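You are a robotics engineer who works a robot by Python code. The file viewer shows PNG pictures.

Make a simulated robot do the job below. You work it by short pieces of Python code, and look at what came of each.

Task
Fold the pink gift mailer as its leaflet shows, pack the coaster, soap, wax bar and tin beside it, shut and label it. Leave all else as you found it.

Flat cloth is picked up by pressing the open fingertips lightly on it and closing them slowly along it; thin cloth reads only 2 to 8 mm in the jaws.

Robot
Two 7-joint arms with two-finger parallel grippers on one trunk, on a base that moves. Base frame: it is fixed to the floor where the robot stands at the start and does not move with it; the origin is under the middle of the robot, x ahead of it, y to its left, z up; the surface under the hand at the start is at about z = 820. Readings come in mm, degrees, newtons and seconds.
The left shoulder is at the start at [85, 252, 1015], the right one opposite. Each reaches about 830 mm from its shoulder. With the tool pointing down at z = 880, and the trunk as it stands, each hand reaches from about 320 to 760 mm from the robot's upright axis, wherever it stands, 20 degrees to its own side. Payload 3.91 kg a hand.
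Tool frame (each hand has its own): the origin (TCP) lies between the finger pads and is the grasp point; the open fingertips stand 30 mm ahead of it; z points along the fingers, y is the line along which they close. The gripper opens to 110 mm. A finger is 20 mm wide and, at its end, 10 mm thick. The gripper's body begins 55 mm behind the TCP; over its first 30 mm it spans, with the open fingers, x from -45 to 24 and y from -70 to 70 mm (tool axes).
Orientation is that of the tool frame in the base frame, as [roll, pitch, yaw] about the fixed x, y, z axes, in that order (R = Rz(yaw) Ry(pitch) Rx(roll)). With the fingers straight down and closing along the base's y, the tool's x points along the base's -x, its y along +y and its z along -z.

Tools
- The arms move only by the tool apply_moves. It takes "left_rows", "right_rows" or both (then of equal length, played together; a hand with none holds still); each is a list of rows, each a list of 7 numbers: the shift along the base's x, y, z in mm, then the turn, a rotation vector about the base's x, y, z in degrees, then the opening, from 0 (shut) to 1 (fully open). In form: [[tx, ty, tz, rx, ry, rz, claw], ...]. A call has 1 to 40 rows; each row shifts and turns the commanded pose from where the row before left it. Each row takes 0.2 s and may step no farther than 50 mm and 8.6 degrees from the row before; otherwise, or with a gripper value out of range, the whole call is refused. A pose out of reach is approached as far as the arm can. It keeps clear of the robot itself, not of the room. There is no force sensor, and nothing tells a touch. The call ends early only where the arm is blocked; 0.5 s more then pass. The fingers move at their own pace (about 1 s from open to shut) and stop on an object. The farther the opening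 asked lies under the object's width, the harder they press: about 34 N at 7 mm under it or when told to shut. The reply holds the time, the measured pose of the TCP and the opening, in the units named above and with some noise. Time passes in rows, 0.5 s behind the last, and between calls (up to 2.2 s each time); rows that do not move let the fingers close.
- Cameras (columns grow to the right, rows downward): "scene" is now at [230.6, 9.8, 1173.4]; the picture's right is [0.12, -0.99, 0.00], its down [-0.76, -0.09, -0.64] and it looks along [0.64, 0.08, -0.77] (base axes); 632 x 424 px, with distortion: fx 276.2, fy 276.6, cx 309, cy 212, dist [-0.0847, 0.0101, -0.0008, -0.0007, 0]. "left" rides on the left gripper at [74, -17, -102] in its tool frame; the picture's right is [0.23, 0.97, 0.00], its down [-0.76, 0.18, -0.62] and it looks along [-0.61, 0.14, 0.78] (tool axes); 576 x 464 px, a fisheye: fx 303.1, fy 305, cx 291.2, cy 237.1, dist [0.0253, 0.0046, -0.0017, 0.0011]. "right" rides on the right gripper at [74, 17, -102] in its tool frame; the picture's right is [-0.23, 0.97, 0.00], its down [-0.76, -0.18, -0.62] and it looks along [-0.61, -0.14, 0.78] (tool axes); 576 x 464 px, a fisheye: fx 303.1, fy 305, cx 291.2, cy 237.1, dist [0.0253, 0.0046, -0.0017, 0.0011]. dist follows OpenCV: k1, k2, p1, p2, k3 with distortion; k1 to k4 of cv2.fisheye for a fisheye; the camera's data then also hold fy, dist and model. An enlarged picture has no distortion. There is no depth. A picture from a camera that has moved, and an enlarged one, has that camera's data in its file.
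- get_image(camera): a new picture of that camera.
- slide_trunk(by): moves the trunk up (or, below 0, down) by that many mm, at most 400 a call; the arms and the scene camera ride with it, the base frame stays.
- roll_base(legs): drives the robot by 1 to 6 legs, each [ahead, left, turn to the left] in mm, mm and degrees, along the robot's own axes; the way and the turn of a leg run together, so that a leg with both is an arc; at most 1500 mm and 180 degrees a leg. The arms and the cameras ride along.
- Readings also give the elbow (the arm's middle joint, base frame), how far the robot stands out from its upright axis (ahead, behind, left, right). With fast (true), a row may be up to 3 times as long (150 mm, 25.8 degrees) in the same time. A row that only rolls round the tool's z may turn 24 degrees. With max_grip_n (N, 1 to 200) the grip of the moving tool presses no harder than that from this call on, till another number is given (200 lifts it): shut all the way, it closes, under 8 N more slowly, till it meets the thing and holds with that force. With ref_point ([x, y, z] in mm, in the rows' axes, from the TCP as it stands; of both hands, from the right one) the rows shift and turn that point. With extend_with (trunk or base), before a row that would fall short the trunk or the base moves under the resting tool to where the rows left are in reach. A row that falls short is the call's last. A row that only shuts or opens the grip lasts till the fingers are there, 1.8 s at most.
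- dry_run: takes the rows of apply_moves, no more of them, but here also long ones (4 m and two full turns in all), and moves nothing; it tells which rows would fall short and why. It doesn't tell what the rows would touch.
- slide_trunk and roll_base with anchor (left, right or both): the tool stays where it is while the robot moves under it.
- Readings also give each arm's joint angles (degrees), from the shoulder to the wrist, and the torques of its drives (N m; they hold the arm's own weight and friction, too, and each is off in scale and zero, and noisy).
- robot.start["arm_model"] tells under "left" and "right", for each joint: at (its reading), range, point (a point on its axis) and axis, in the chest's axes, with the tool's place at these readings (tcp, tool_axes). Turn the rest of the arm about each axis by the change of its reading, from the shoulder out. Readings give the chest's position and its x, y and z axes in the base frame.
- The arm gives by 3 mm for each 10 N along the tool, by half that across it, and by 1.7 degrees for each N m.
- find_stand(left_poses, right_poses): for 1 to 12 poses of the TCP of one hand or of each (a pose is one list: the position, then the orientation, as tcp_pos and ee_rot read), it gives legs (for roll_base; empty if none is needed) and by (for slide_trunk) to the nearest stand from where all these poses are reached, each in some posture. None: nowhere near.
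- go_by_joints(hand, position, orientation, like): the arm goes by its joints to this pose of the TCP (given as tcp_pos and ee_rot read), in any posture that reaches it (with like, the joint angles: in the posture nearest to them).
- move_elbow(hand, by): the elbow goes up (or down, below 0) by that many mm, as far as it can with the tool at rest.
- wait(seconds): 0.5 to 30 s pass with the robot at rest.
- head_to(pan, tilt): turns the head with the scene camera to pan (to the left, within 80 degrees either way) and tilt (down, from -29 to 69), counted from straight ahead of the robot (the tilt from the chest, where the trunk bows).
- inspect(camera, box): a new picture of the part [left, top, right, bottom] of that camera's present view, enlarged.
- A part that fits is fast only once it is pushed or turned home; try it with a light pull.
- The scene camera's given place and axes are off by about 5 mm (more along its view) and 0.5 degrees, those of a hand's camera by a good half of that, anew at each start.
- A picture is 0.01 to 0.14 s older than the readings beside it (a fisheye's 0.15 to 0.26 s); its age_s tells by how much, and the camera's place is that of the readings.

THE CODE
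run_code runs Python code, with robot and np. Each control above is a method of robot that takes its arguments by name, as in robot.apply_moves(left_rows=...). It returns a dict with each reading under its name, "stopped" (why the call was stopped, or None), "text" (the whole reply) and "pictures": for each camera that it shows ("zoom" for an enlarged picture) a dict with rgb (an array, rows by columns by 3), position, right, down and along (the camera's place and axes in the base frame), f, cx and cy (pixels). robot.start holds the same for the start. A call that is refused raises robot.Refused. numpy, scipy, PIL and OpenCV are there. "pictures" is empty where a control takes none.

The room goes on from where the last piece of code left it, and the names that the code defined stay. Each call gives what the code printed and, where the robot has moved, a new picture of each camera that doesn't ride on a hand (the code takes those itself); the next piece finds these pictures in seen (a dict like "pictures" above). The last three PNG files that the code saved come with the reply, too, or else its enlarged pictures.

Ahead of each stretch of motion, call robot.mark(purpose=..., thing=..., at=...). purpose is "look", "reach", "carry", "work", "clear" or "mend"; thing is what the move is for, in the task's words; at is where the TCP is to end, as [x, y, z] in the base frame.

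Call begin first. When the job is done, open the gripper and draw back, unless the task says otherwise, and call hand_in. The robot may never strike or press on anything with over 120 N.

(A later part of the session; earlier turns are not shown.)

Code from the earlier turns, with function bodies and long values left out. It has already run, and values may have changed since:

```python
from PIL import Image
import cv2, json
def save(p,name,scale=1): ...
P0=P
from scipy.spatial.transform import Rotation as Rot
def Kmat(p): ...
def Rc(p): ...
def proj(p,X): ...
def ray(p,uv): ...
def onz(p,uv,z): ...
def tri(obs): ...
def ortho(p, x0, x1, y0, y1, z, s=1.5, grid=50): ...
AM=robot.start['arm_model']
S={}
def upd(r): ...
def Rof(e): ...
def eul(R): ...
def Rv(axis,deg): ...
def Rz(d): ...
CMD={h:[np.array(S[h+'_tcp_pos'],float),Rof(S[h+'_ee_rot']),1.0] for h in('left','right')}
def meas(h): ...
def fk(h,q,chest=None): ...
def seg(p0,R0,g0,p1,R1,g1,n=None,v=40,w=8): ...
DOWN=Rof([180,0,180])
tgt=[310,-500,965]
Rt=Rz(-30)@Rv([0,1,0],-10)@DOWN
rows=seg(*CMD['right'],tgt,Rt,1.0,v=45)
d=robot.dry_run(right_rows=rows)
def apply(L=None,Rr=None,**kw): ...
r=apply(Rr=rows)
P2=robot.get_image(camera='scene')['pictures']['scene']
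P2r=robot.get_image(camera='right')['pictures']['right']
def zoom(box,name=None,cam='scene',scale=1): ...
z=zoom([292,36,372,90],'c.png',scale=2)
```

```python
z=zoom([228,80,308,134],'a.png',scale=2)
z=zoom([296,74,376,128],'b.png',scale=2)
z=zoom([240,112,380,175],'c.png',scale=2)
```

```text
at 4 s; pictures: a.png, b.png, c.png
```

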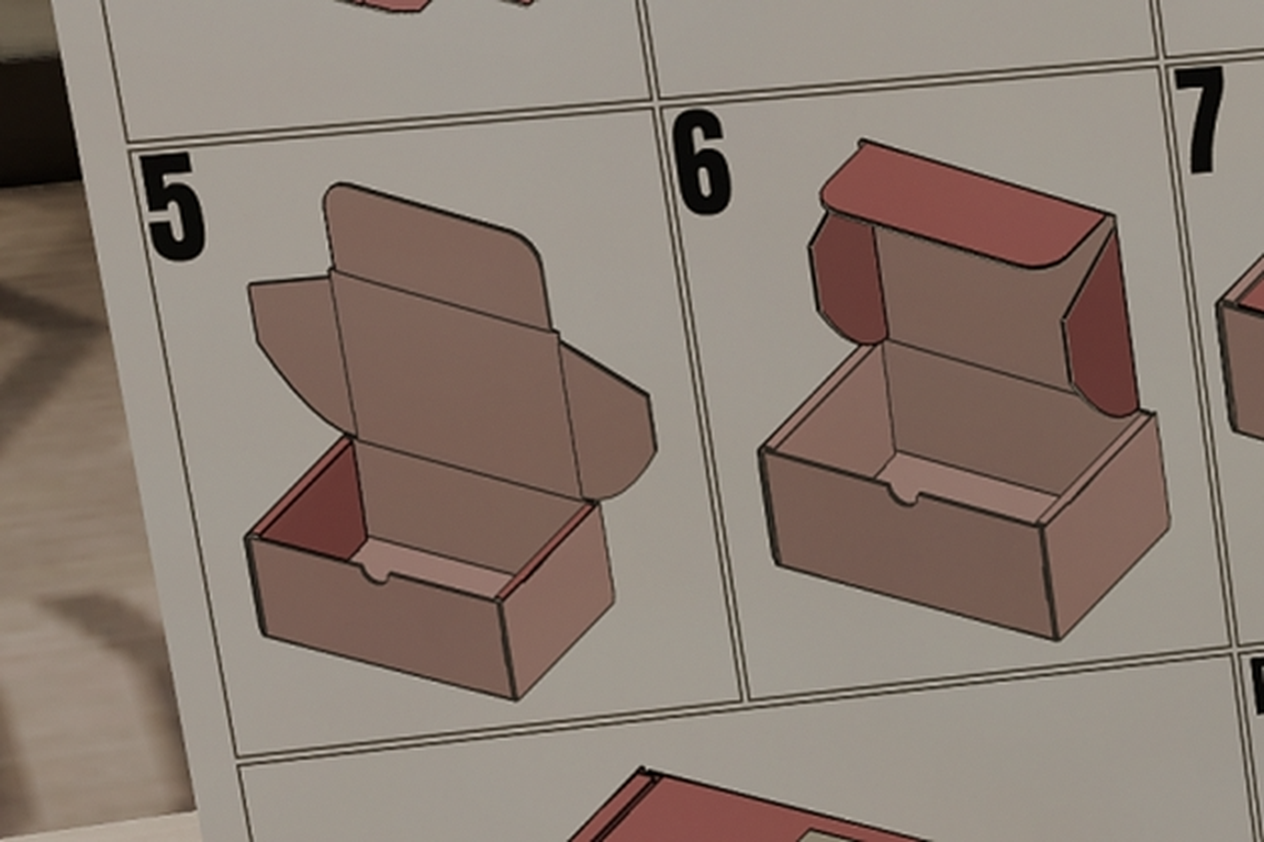

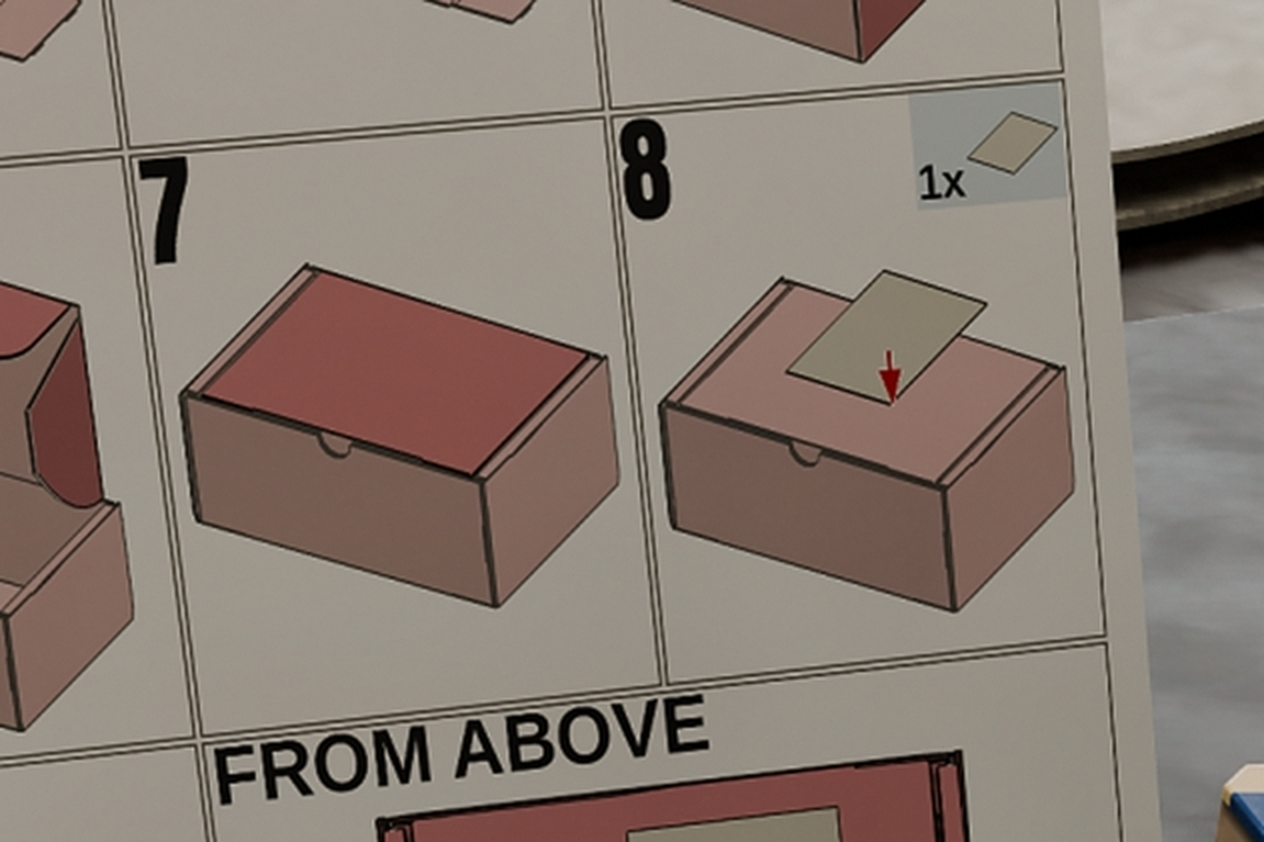

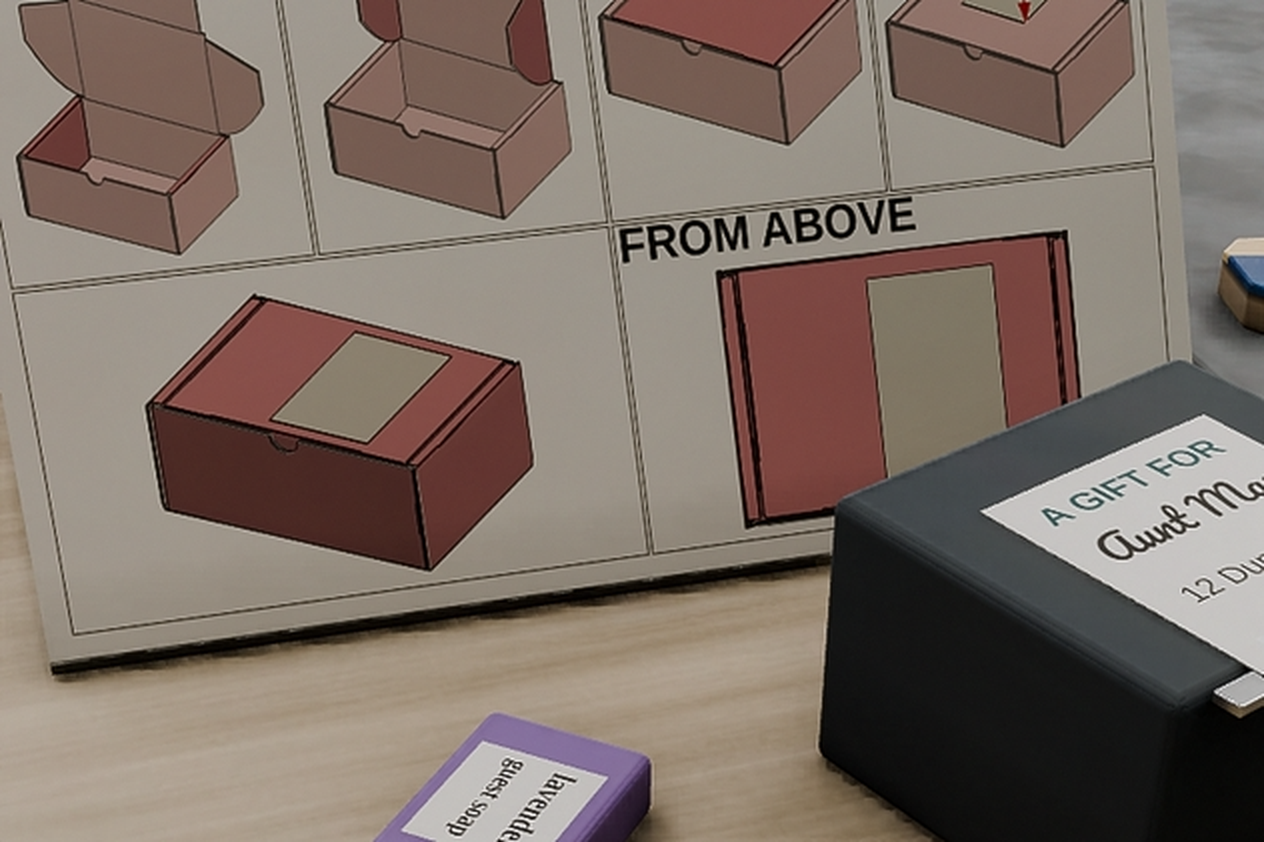

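```python
ZL=zoom([300,115,380,168]); ZL2=zoom([245,120,315,167])
def tiles(box,nx,ny,cam='scene',ov=8):
    l,t,r,b=box; out=[]
    for i in range(nx):
        for j in range(ny):
            out.append(zoom([max(0,l+(r-l)*i/nx-ov),max(0,t+(b-t)*j/ny-ov),min(632 if cam=='scene' else 576,l+(r-l)*(i+1)/nx+ov),min(424 if cam=='scene' else 464,t+(b-t)*(j+1)/ny+ov)],cam=cam))
    return out
def planeimg(ps,O,U,V,u0,u1,v0,v1,s=2,grid=20):
    # picture: right=+U, up=+V
    if isinstance(ps,dict): ps=[ps]
    W=int((u1-u0)*s); H=int((v1-v0)*s)
    uu,vv=np.meshgrid(u0+np.arange(W)/s, v1-np.arange(H)/s)
    X=np.asarray(O,float)+uu.reshape(-1,1)*np.asarray(U,float)+vv.reshape(-1,1)*np.asarray(V,float)
    im=np.zeros((H,W,3),np.uint8); best=np.zeros((H,W))
    for p in ps:
        uv=proj(p,X).reshape(H,W,2).astype(np.float32); h,w=p['rgb'].shape[:2]
        m=np.minimum(np.minimum(uv[...,0],w-1-uv[...,0]),np.minimum(uv[...,1],h-1-uv[...,1]))
        a=cv2.remap(np.asarray(p['rgb']).astype(np.uint8),uv[...,0],uv[...,1],cv2.INTER_CUBIC)
        k=m>best; im[k]=a[k]; best[k]=m[k]
    if grid:
        for v in range(int(np.ceil(v0/grid)*grid),int(v1),grid):
            y=int(round((v1-v)*s)); cv2.putText(im,str(v),(2,y+4),0,0.4,(255,255,0),1)
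            for u in range(int(np.ceil(u0/grid)*grid),int(u1),grid):
                cv2.drawMarker(im,(int(round((u-u0)*s)),y),(0,255,255),cv2.MARKER_CROSS,5,1)
        for u in range(int(np.ceil(u0/grid)*grid),int(u1),grid):
            cv2.putText(im,str(u),(int((u-u0)*s)-10,12),0,0.35,(255,255,0),1)
    return im
T2=tiles([0,130,500,424],4,3)
a=np.radians(-50); Vv=np.array([np.cos(a),np.sin(a),0]); Uu=np.array([np.sin(a),-np.cos(a),0])
Image.fromarray(planeimg(T2,[622,48,822],Uu,Vv,-300,300,-180,380,2,grid=40)).save('a.png')
Image.fromarray(planeimg(T2,[0,0,820],[0,-1,0],[1,0,0],200,700,200,750,2,grid=50)).save('b.png')
zoom([325,132,425,205],'c.png',scale=2)
```

```text
at 4 s; pictures: a.png, b.png, c.png
```

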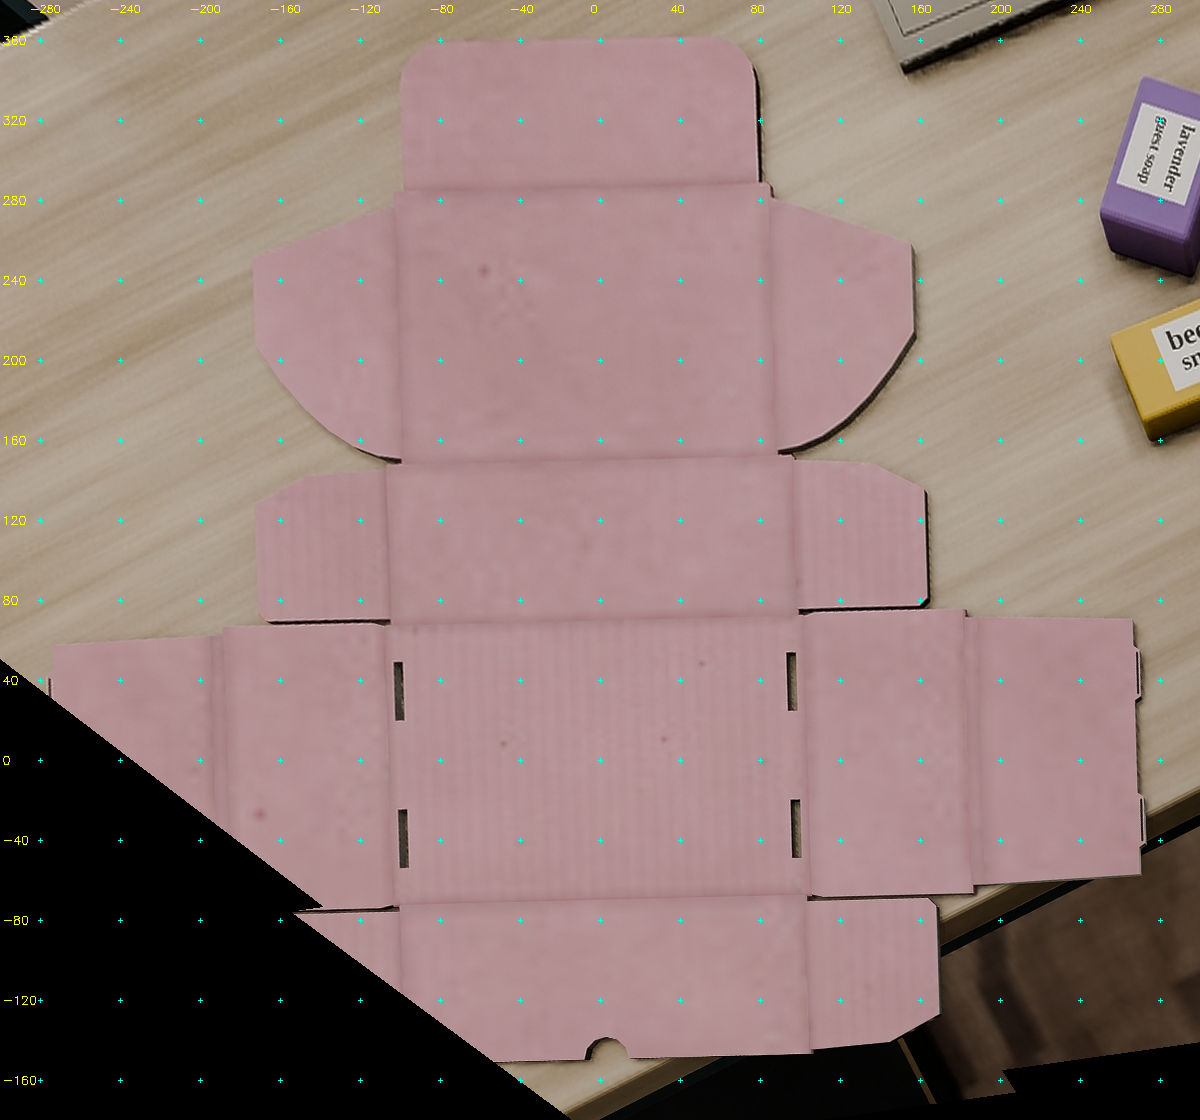

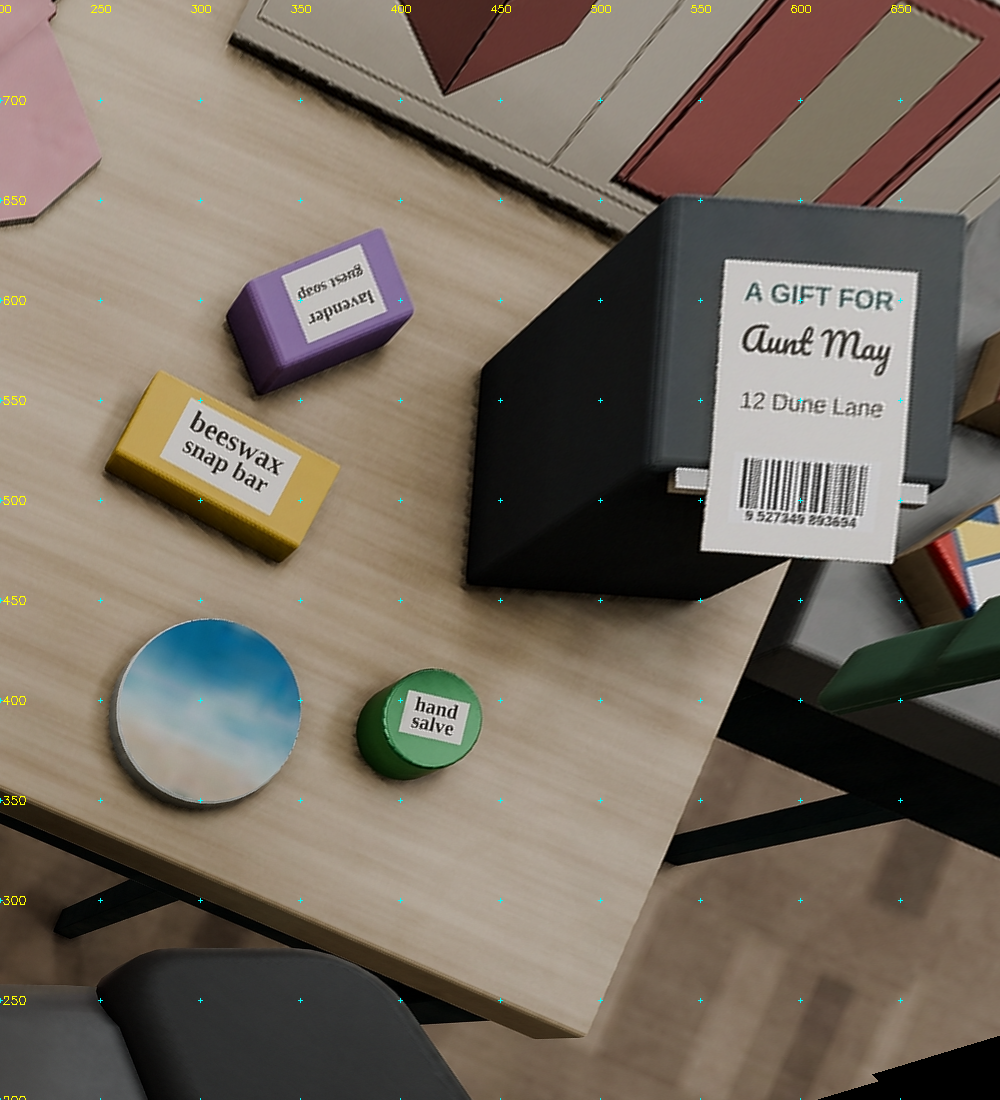

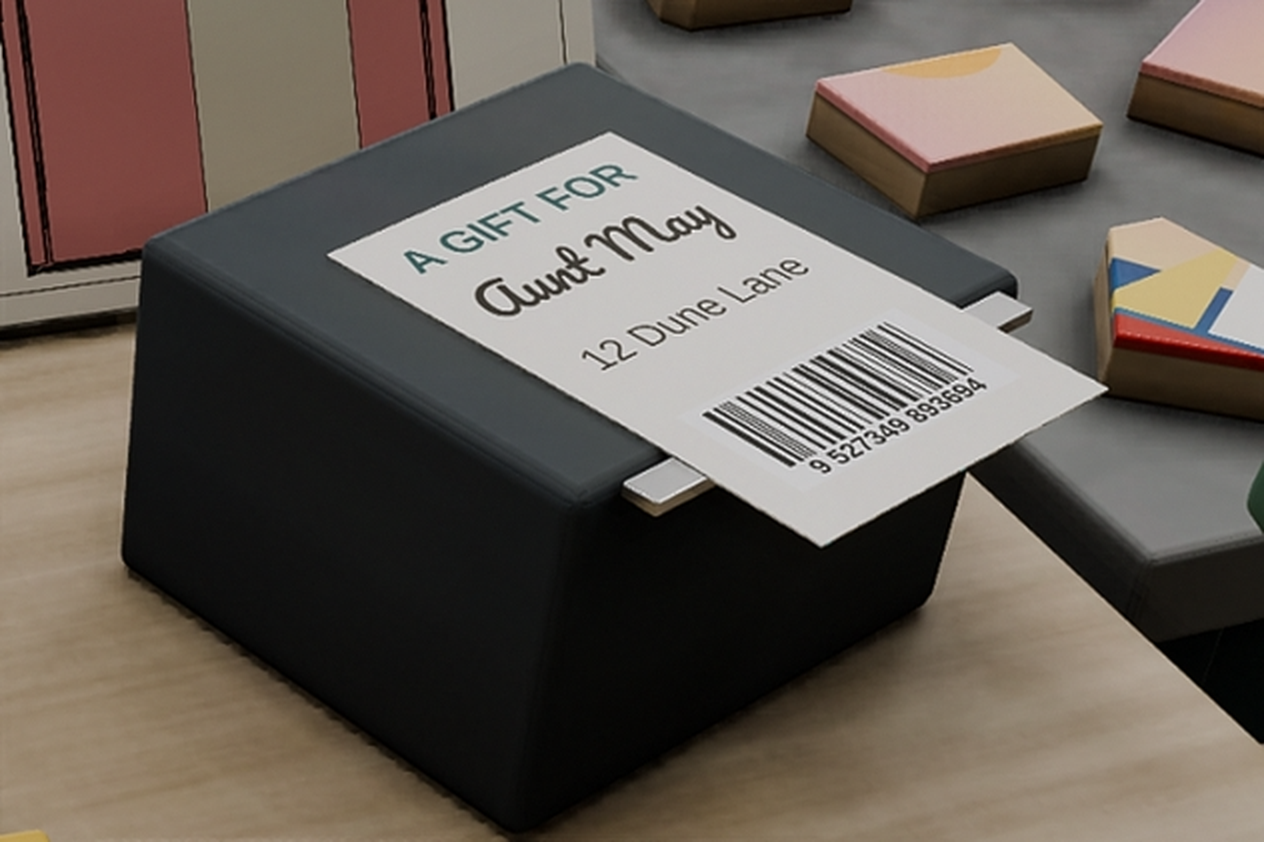

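```python
ZG=zoom([420,85,580,192],'a.png',scale=2)
zoom([225,262,285,302],'b.png',scale=2)
zoom([110,300,200,360],'c.png',scale=2)
def toolpts(h,pts,pose=None):
    p,R=pose if pose is not None else meas(h)
    return p+np.asarray(pts,float)@R.T
pp=[[x,y,z] for y in(55,65,-55,-65) for x in(-10,10) for z in (30,)]
print(np.c_[pp,proj(ZG,toolpts('right',pp))*2].round(0))
```

```text
[[-10.  55.  30. 119. 705.]
 [ 10.  55.  30. 161. 764.]
 [-10.  65.  30.  81. 710.]
 [ 10.  65.  30. 122. 769.]
 [-10. -55.  30. 517. 652.]
 [ 10. -55.  30. 568. 707.]
 [-10. -65.  30. 551. 648.]
 [ 10. -65.  30. 603. 702.]]
at 4 s; pictures: a.png, b.png, c.png
```

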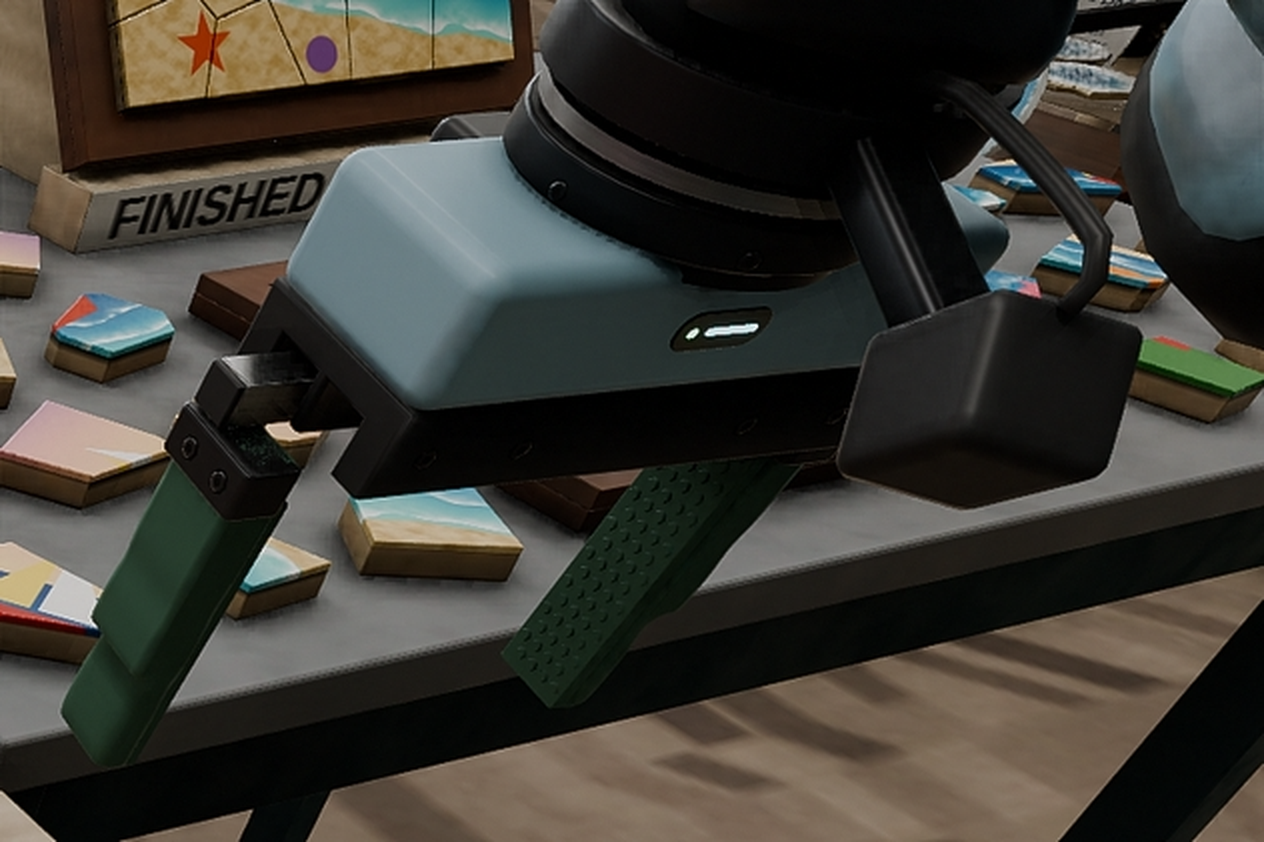

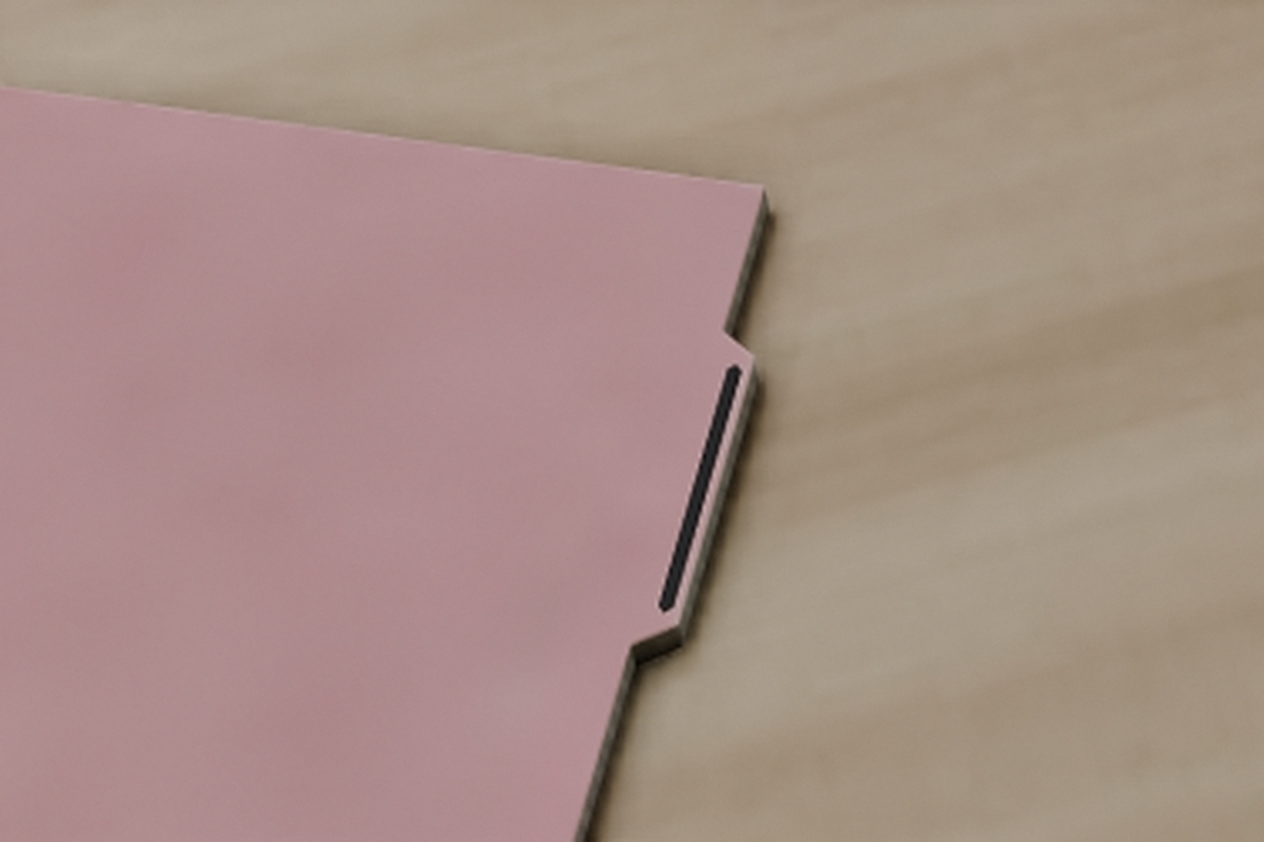

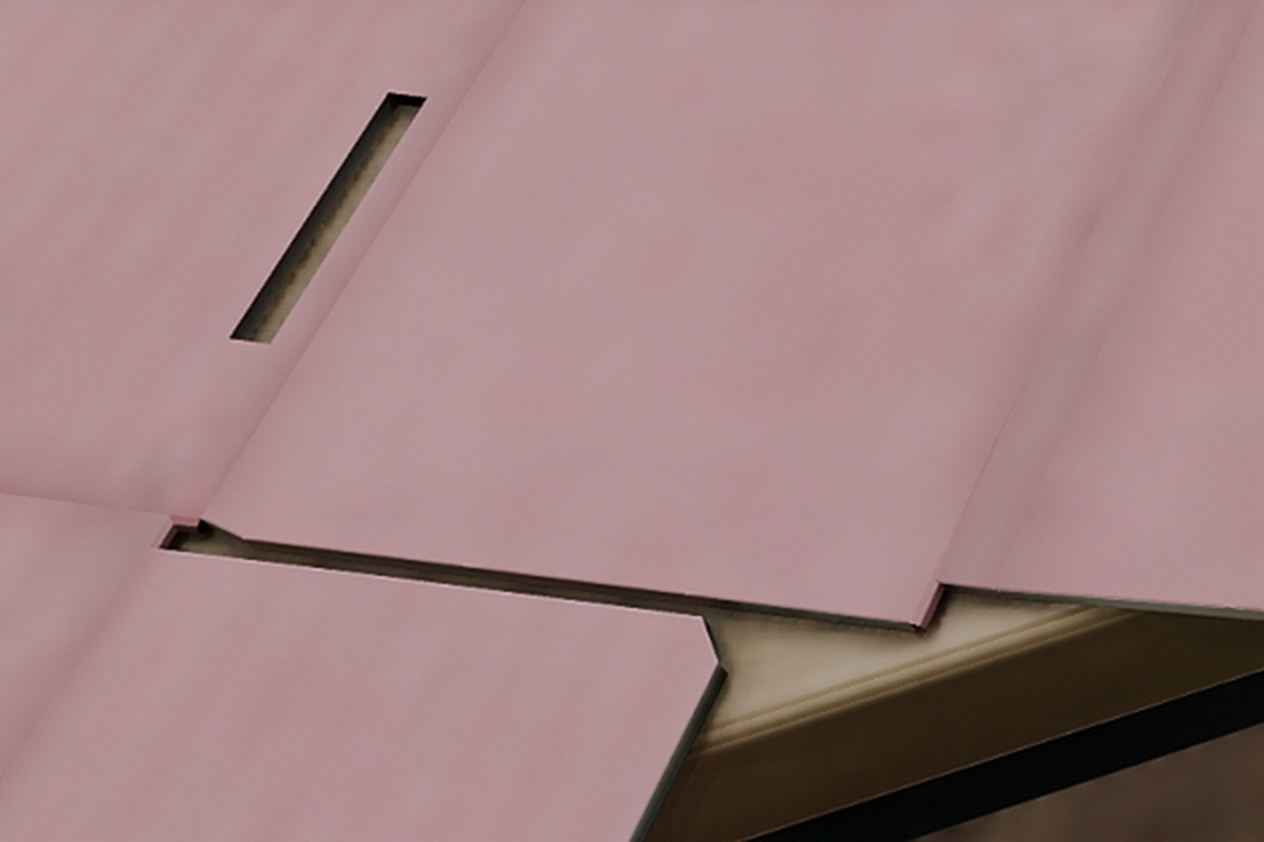

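```python
aT=np.radians(-22.8); Nn=np.array([np.cos(aT),np.sin(aT),0]); Ll=np.array([-np.sin(aT),np.cos(aT),0]); Zz=np.array([0,0,1.])
def nl(X): X=np.atleast_2d(X); return np.c_[X@Nn,X@Ll,X[:,2]].round(1)
def W(n,l,z): return n*Nn+l*Ll+z*Zz
for name,a,b in[('table corner',(313,347),(673,484)),('cab top corner',(53,433),(990,335)),('cab foot',(395,688),(695,141)),('leg',(494,638),(593,190)),('ear corner',(611,557),(168,110)),('front/ear crease',(543,506),(261,183)),('base FR',(631,457),(168,263))]:
    X,e=tri([(P0['scene'],np.array(a)/2),(P0['left'],np.array(b)/2)]); print(name,X.round(1),nl(X),e)
for name,a,b in[('inner corner F',(786,622),(679,133)),('inner corner B',(902,525),(506,367)),('ear corner',(611,557),(953,177)),('base FR',(631,457),(940,352))]:
    X,e=tri([(P0['scene'],np.array(a)/2),(P0['right'],np.array(b)/2)]); print(name,X.round(1),nl(X),e)
print('table edge',nl(onz(P0['scene'],np.array([[313,347],[490,437],[830,598],[1260,812],[620,127]])/2,820)))
print('table edge P2',nl(onz(P2,np.array([[969,506],[495,662],[5,795]])/2,820)))
for z in(800,820,850): print('cab top edge',z,nl(onz(P0['scene'],np.array([[53,433],[265,285],[540,125],[200,58]])/2,z)))
print('left cam cab edge',nl(onz(P0['left'],np.array([[990,335],[700,580]])/2,820)))
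```

```text
table corner [568.7 335.5 838.9] [[394.3 529.6 838.9]] [array([ 0.3, -0.5]), array([ 0.6, -0.8])]
cab top corner [409.2 440.2 890.7] [[206.6 564.4 890.7]] [array([ 2.2, -0.6]), array([ 2.4, -1. ])]
cab foot [433.1 425.9 159.2] [[234.2 560.4 159.2]] [array([ 1., -1.]), array([ 1.1, -0.9])]
leg [568.2 298.4  75.2] [[408.2 495.3  75.2]] [array([ 0.3, -0.3]), array([ 0.4, -0.3])]
ear corner [400.2  34.  836.2] [[355.8 186.4 836.2]] [array([ 1.2, -2.2]), array([ 1.7, -2.9])]
front/ear crease [435.4  88.1 833.3] [[367.2 249.9 833.3]] [array([ 1.1, -2.1]), array([ 1.8, -3. ])]
base FR [483.7  30.2 836.8] [[434.2 215.2 836.8]] [array([ 0.6, -1.6]), array([ 1.1, -2.2])]
inner corner F [374.2 -86.2 810.9] [[378.4  65.5 810.9]] [array([0.5, 0.9]), array([1.2, 1.2])]
inner corner B [ 468.  -186.9  797.4] [[503.9   9.1 797.4]] [array([0.2, 0.5]), array([0.5, 0.6])]
ear corner [407.7  36.4 810.1] [[361.8 191.5 810.1]] [array([0.3, 1.3]), array([1. , 1.8])]
base FR [496.2  32.1 813. ] [[445.  221.8 813. ]] [array([0., 1.]), array([0.5, 1.5])]
table edge [[ 403.4  553.4  820. ]
 [ 402.1  330.9  820. ]
 [ 405.2   46.6  820. ]
 [ 396.7 -225.1  820. ]
 [1003.9  551.1  820. ]]
table edge P2 [[ 402.7 -360.1  820. ]
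 [ 405.    55.   820. ]
 [ 406.2  365.9  820. ]]
cab top edge 800 [[ 202.7  716.3  800. ]
 [ 459.4  721.8  800. ]
 [ 990.4  699.8  800. ]
 [ 987.7 1730.5  800. ]]
cab top edge 820 [[ 203.   683.2  820. ]
 [ 446.   688.4  820. ]
 [ 948.5  667.6  820. ]
 [ 945.9 1643.1  820. ]]
cab top edge 850 [[ 203.5  633.6  850. ]
 [ 425.8  638.3  850. ]
 [ 885.7  619.3  850. ]
 [ 883.4 1512.   850. ]]
left cam cab edge [[199.  628.9 820. ]
 [463.2 620.2 820. ]]
at 4 s; pictures: none, as the robot has not moved
```

```python
from scipy.optimize import least_squares
def tool(zdir,xhint):
    z=np.asarray(zdir,float); z=z/np.linalg.norm(z); x=np.asarray(xhint,float); x=x-z*(x@z); x/=np.linalg.norm(x)
    return np.c_[x,np.cross(z,x),z]
class Box:
    def __init__(s,n,l,phi,z=822.):
        s.n,s.l,s.phi,s.z=n,l,phi,z
        s.O=W(n,l,z); a=aT-np.radians(phi); s.V=np.array([np.cos(a),np.sin(a),0]); s.U=np.array([np.sin(a),-np.cos(a),0]); s.R=np.c_[s.U,s.V,Zz]
    def p(s,*a):
        a=np.asarray(a[0] if len(a)==1 else a,float); return s.O+a@s.R.T
    def d(s,*a):
        a=np.asarray(a[0] if len(a)==1 else a,float); return a@s.R.T
    def inv(s,X): return (np.asarray(X,float)-s.O)@s.R
    def tip(s,tipuvz,zdir,xhint):
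        R=s.R@tool(zdir,xhint); return s.p(tipuvz)-30*R[:,2],R
    def __repr__(s): return 'Box(%.1f,%.1f,%.2f,%.1f)'%(s.n,s.l,s.phi,s.z)
def chest_at(n,l,head,dz=0):
    cp=np.array([67.3,0,1026.6+dz]); ca=np.array(robot.start['chest axes']).T
    return W(n,l,0)+Rz(head)@cp, Rz(head)@ca
def ik(h,p,R,q0,chest=None,wq=0.02,wmid=0.03):
    rg=np.array(AM[h]['range'],float); mid=rg.mean(1); half=(rg[:,1]-rg[:,0])/2
    q0=np.clip(np.asarray(q0,float),rg[:,0]+.1,rg[:,1]-.1)
    def f(q):
        pp,RR,pts,ax=fk(h,q,chest)
        return np.r_[pp-p,Rot.from_matrix(RR@R.T).as_rotvec()*200,wq*(q-q0),wmid*30*((q-mid)/half)**3]
    o=least_squares(f,q0,bounds=(rg[:,0],rg[:,1]),max_nfev=60)
    pp,RR,pts,ax=fk(h,o.x,chest)
    return o.x,np.linalg.norm(pp-p),np.degrees(Rot.from_matrix(RR@R.T).magnitude()),pts[3],pts[5]
def chain(h,poses,q0,chest,names=None,steps=4):
    q=np.array(q0,float)
    for i,(p,R) in enumerate(poses):
        p0,R0,_,_=fk(h,q,chest); rv=Rot.from_matrix(R@R0.T).as_rotvec()
        for k in range(1,steps+1):
            q,ep,er,el,wr=ik(h,p0+(p-p0)*k/steps,Rot.from_rotvec(rv*k/steps).as_matrix()@R0,q,chest)
        print(h,names[i] if names else i,q.round(0),'err %.1f %.1f'%(ep,er),'elbow',nl(el)[0].round(0),'wrist',nl(wr)[0].round(0))
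    return q
sd=lambda a:np.sin(np.radians(a)); cd=lambda a:np.cos(np.radians(a))
B0=Box(552,287,26); B1=Box(450,375,88); B2=Box(443,240,0)
def pressL(B): return B.tip((-20,0,0),(0,sd(30),-cd(30)),(0,-1,0))
for dz in(0,120):
    ch=chest_at(-100,200,-22.8,dz); print('dz',dz)
    chain('left',[pressL(B0),pressL(B1),pressL(B2)],S['left_joint angles'],ch)
    for xh in[(0,1,0),(0,0,-1),(0,-1,0)]:
        print(xh)
        chain('right',[B1.tip((120,160,0),(-1,-0.3,-0.7),xh),B1.tip((92,135,-25),(-1,-0.25,0),xh),B1.tip((92,100,55),(-1,-0.15,-0.2),xh),B1.tip((92,48,62),(-1,0,-0.45),xh)],S['right_joint angles'],ch)
```

```text
dz 0
left 0 [119.  32. -83.  92.  68. -70.  36.] err 0.0 0.0 elbow [281. 602. 991.] wrist [ 462.  353. 1012.]
left 1 [111.  47. -71.  93. 102. -78. -44.] err 0.0 0.0 elbow [227. 676. 967.] wrist [ 466.  486. 1012.]
left 2 [116.  25. -81. 114.  55. -96.  85.] err 0.0 0.0 elbow [296. 564. 972.] wrist [ 333.  260. 1012.]
(0, 1, 0)
right 0 [ 138.   10. -115.  139.   29.  -91.   41.] err 0.0 0.0 elbow [ 310.  -84. 1077.] wrist [162. 152. 944.]
right 1 [ 107.    9. -121.  123.  -29. -108.   17.] err 0.0 0.0 elbow [296. -76. 900.] wrist [151. 176. 797.]
right 2 [  85.    3.  -83.  126.  -28. -107.  -22.] err 0.0 0.0 elbow [240. -38. 802.] wrist [149. 232. 920.]
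right 3 [  70.  -19.  -69.  111.  -37. -110.  -42.] err 0.0 0.0 elbow [169.  83. 773.] wrist [159. 317. 974.]
(0, 0, -1)
right 0 [ 128.   14. -108.  139.   26.  -96.  111.] err 0.0 0.0 elbow [ 314. -105. 1023.] wrist [163. 152. 945.]
right 1 [  96.   14. -111.  123.  -38. -101.   96.] err 0.0 0.0 elbow [ 267. -106.  846.] wrist [151. 176. 797.]
right 2 [  76.    1.  -78.  126.  -34. -102.   59.] err 0.0 0.0 elbow [209. -30. 770.] wrist [149. 232. 920.]
right 3 [  67.  -21.  -67.  111.  -40. -108.   45.] err 0.0 0.0 elbow [152.  91. 764.] wrist [159. 317. 974.]
(0, -1, 0)
right 0 [  90.   17.  -80.  139.    6. -107.  172.] err 0.0 0.0 elbow [ 255. -120.  832.] wrist [163. 152. 944.]
right 1 [ 55.  16. -74. 123. -56. -69. 157.] err 0.0 0.0 elbow [ 104. -116.  710.] wrist [151. 176. 797.]
right 2 [ 50.  -8. -63. 126. -47. -82. 128.] err 0.0 0.0 elbow [ 82.  21. 704.] wrist [149. 232. 920.]
right 3 [  61.  -23.  -65.  111.  -46. -103.  130.] err 0.0 0.0 elbow [124. 103. 754.] wrist [159. 317. 974.]
dz 120
left 0 [108.  30. -87.  88.  58. -59.  37.] err 0.0 0.0 elbow [ 274.  595. 1050.] wrist [ 462.  353. 1012.]
left 1 [101.  45. -76.  89.  97. -67. -52.] err 0.0 0.0 elbow [ 219.  669. 1039.] wrist [ 466.  486. 1012.]
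left 2 [ 93.  23. -76. 110.  33. -94.  77.] err 0.0 0.0 elbow [256. 556. 973.] wrist [ 333.  260. 1012.]
(0, 1, 0)
right 0 [ 119.    9. -127.  129.    9.  -92.   40.] err 0.0 0.0 elbow [ 313.  -78. 1085.] wrist [162. 152. 944.]
right 1 [  84.   13. -116.  104.  -49.  -93.   17.] err 0.0 0.0 elbow [ 226. -101.  910.] wrist [151. 176. 797.]
right 2 [ 68.   8. -86. 115. -43. -90. -15.] err 0.0 0.0 elbow [168. -69. 857.] wrist [149. 232. 920.]
right 3 [ 57. -11. -72. 105. -44. -95. -31.] err 0.0 0.0 elbow [114.  42. 842.] wrist [159. 317. 974.]
(0, 0, -1)
right 0 [ 106.   16. -115.  129.    2.  -93.  105.] err 0.0 0.0 elbow [ 289. -120. 1017.] wrist [163. 152. 945.]
right 1 [  75.   16. -106.  104.  -56.  -85.  101.] err 0.0 0.0 elbow [ 190. -119.  880.] wrist [151. 176. 797.]
right 2 [ 63.   8. -82. 115. -46. -86.  69.] err 0.0 0.0 elbow [144. -66. 842.] wrist [149. 232. 920.]
right 3 [ 55. -12. -71. 105. -46. -93.  57.] err 0.0 0.0 elbow [102.  46. 838.] wrist [159. 317. 974.]
(0, -1, 0)
right 0 [ 74.  22. -87. 129. -13. -90. 172.] err 0.0 0.0 elbow [ 188. -150.  890.] wrist [163. 152. 944.]
right 1 [ 28.   7. -52. 104. -85. -36. 172.] err 0.1 0.1 elbow [-38. -67. 802.] wrist [151. 176. 797.]
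right 2 [ 30.  -6. -55. 115. -60. -55. 137.] err 0.0 0.0 elbow [-28.   7. 806.] wrist [149. 232. 920.]
right 3 [ 41. -18. -62. 105. -56. -81. 137.] err 0.0 0.0 elbow [ 31.  76. 830.] wrist [159. 317. 974.]
at 4 s; pictures: none, as the robot has not moved
```

```python
robot.mark(purpose="look", thing="floor to the left", at=list(map(float,CMD['left'][0])))
r=upd(robot.head_to(pan=62,tilt=48))
P3=robot.get_image(camera='scene')['pictures']['scene']; save(P3,'scene.png',2)
Image.fromarray(ortho(P3,-700,900,-100,1500,0,0.6,grid=200)).save('a.png')
```

```text
at 6 s; pictures: scene, scene.png, a.png
```

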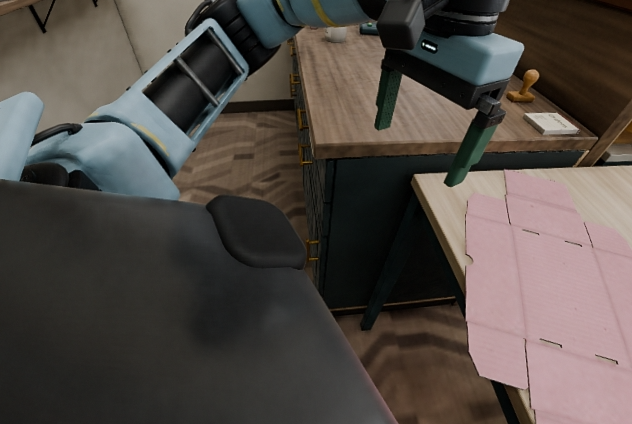

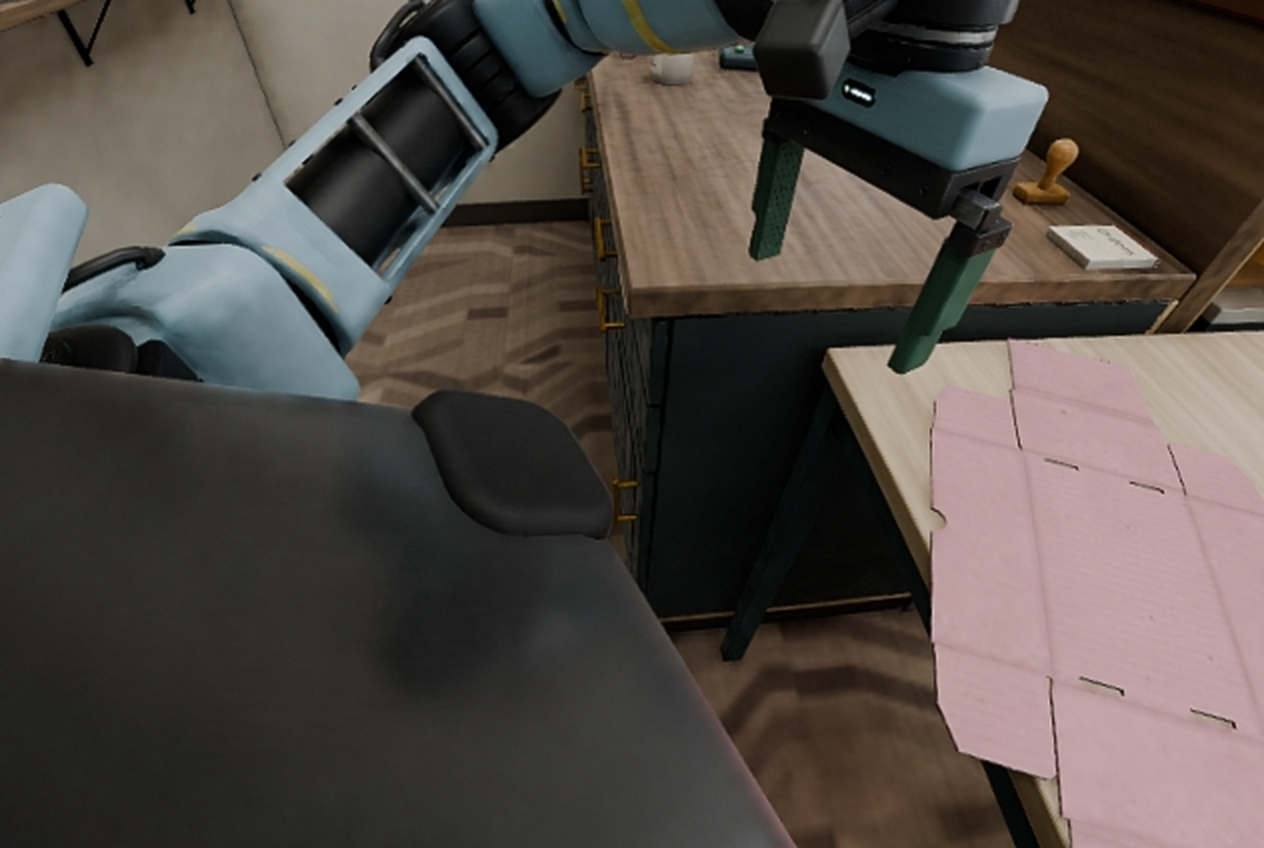

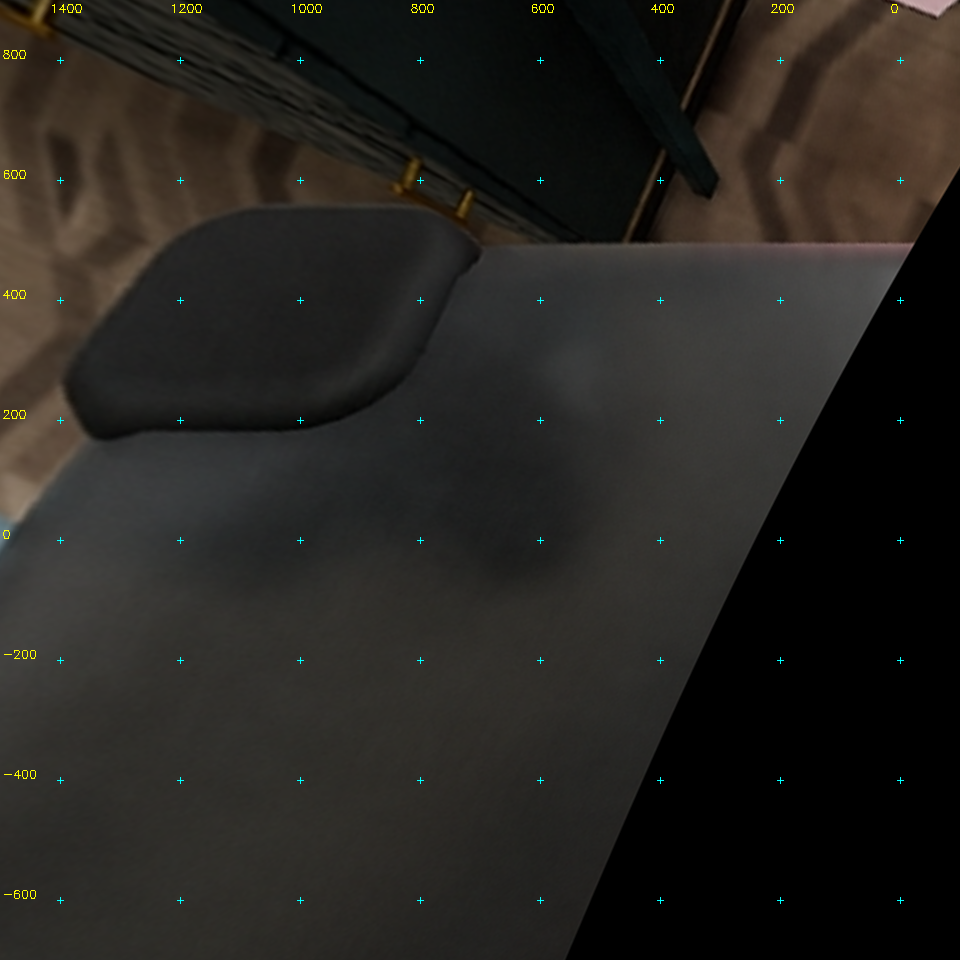

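```python
T3=tiles([400,150,632,424],3,3)
ZG3=zoom([360,95,500,195],'a.png',scale=2); poseL3=meas('left')
print(np.c_[pp,proj(ZG3,toolpts('left',pp))*2].round(0))
ZHl=zoom([100,130,460,370],'b.png',cam='left',scale=2); 
ZHr=zoom([116,130,476,370],'c.png',cam='right',scale=2); poseR3=meas('right')
print(np.c_[pp,proj(ZHl,toolpts('left',pp))*2,proj(ZHr,toolpts('right',pp))*2].round(0))
print({k:v for k,v in ZHl.items() if k!='rgb'})
```

```text
[[-10.  55.  30. 340. 307.]
 [ 10.  55.  30. 244. 338.]
 [-10.  65.  30. 300. 279.]
 [ 10.  65.  30. 205. 309.]
 [-10. -55.  30. 881. 694.]
 [ 10. -55.  30. 775. 741.]
 [-10. -65.  30. 943. 738.]
 [ 10. -65.  30. 835. 786.]]
[[-10.  55.  30. 864. 505. 865. 387.]
 [ 10.  55.  30. 907. 423. 866. 284.]
 [-10.  65.  30. 909. 514. 921. 376.]
 [ 10.  65.  30. 955. 433. 927. 271.]
 [-10. -55.  30. 315. 397. 312. 496.]
 [ 10. -55.  30. 315. 296. 269. 412.]
 [-10. -65.  30. 259. 386. 267. 504.]
 [ 10. -65.  30. 254. 283. 221. 423.]]
{'position': array([ 359.2,  230. , 1118. ]), 'right': array([-2.282e-01,  9.736e-01, -3.000e-04]), 'down': array([0.7621, 0.1788, 0.6222]), 'along': array([ 0.6058,  0.1418, -0.7829]), 'f': 401.6, 'cx': 310.6, 'cy': 264.8, 'age_s': 0.215}
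at 6 s; pictures: a.png, b.png, c.png
```

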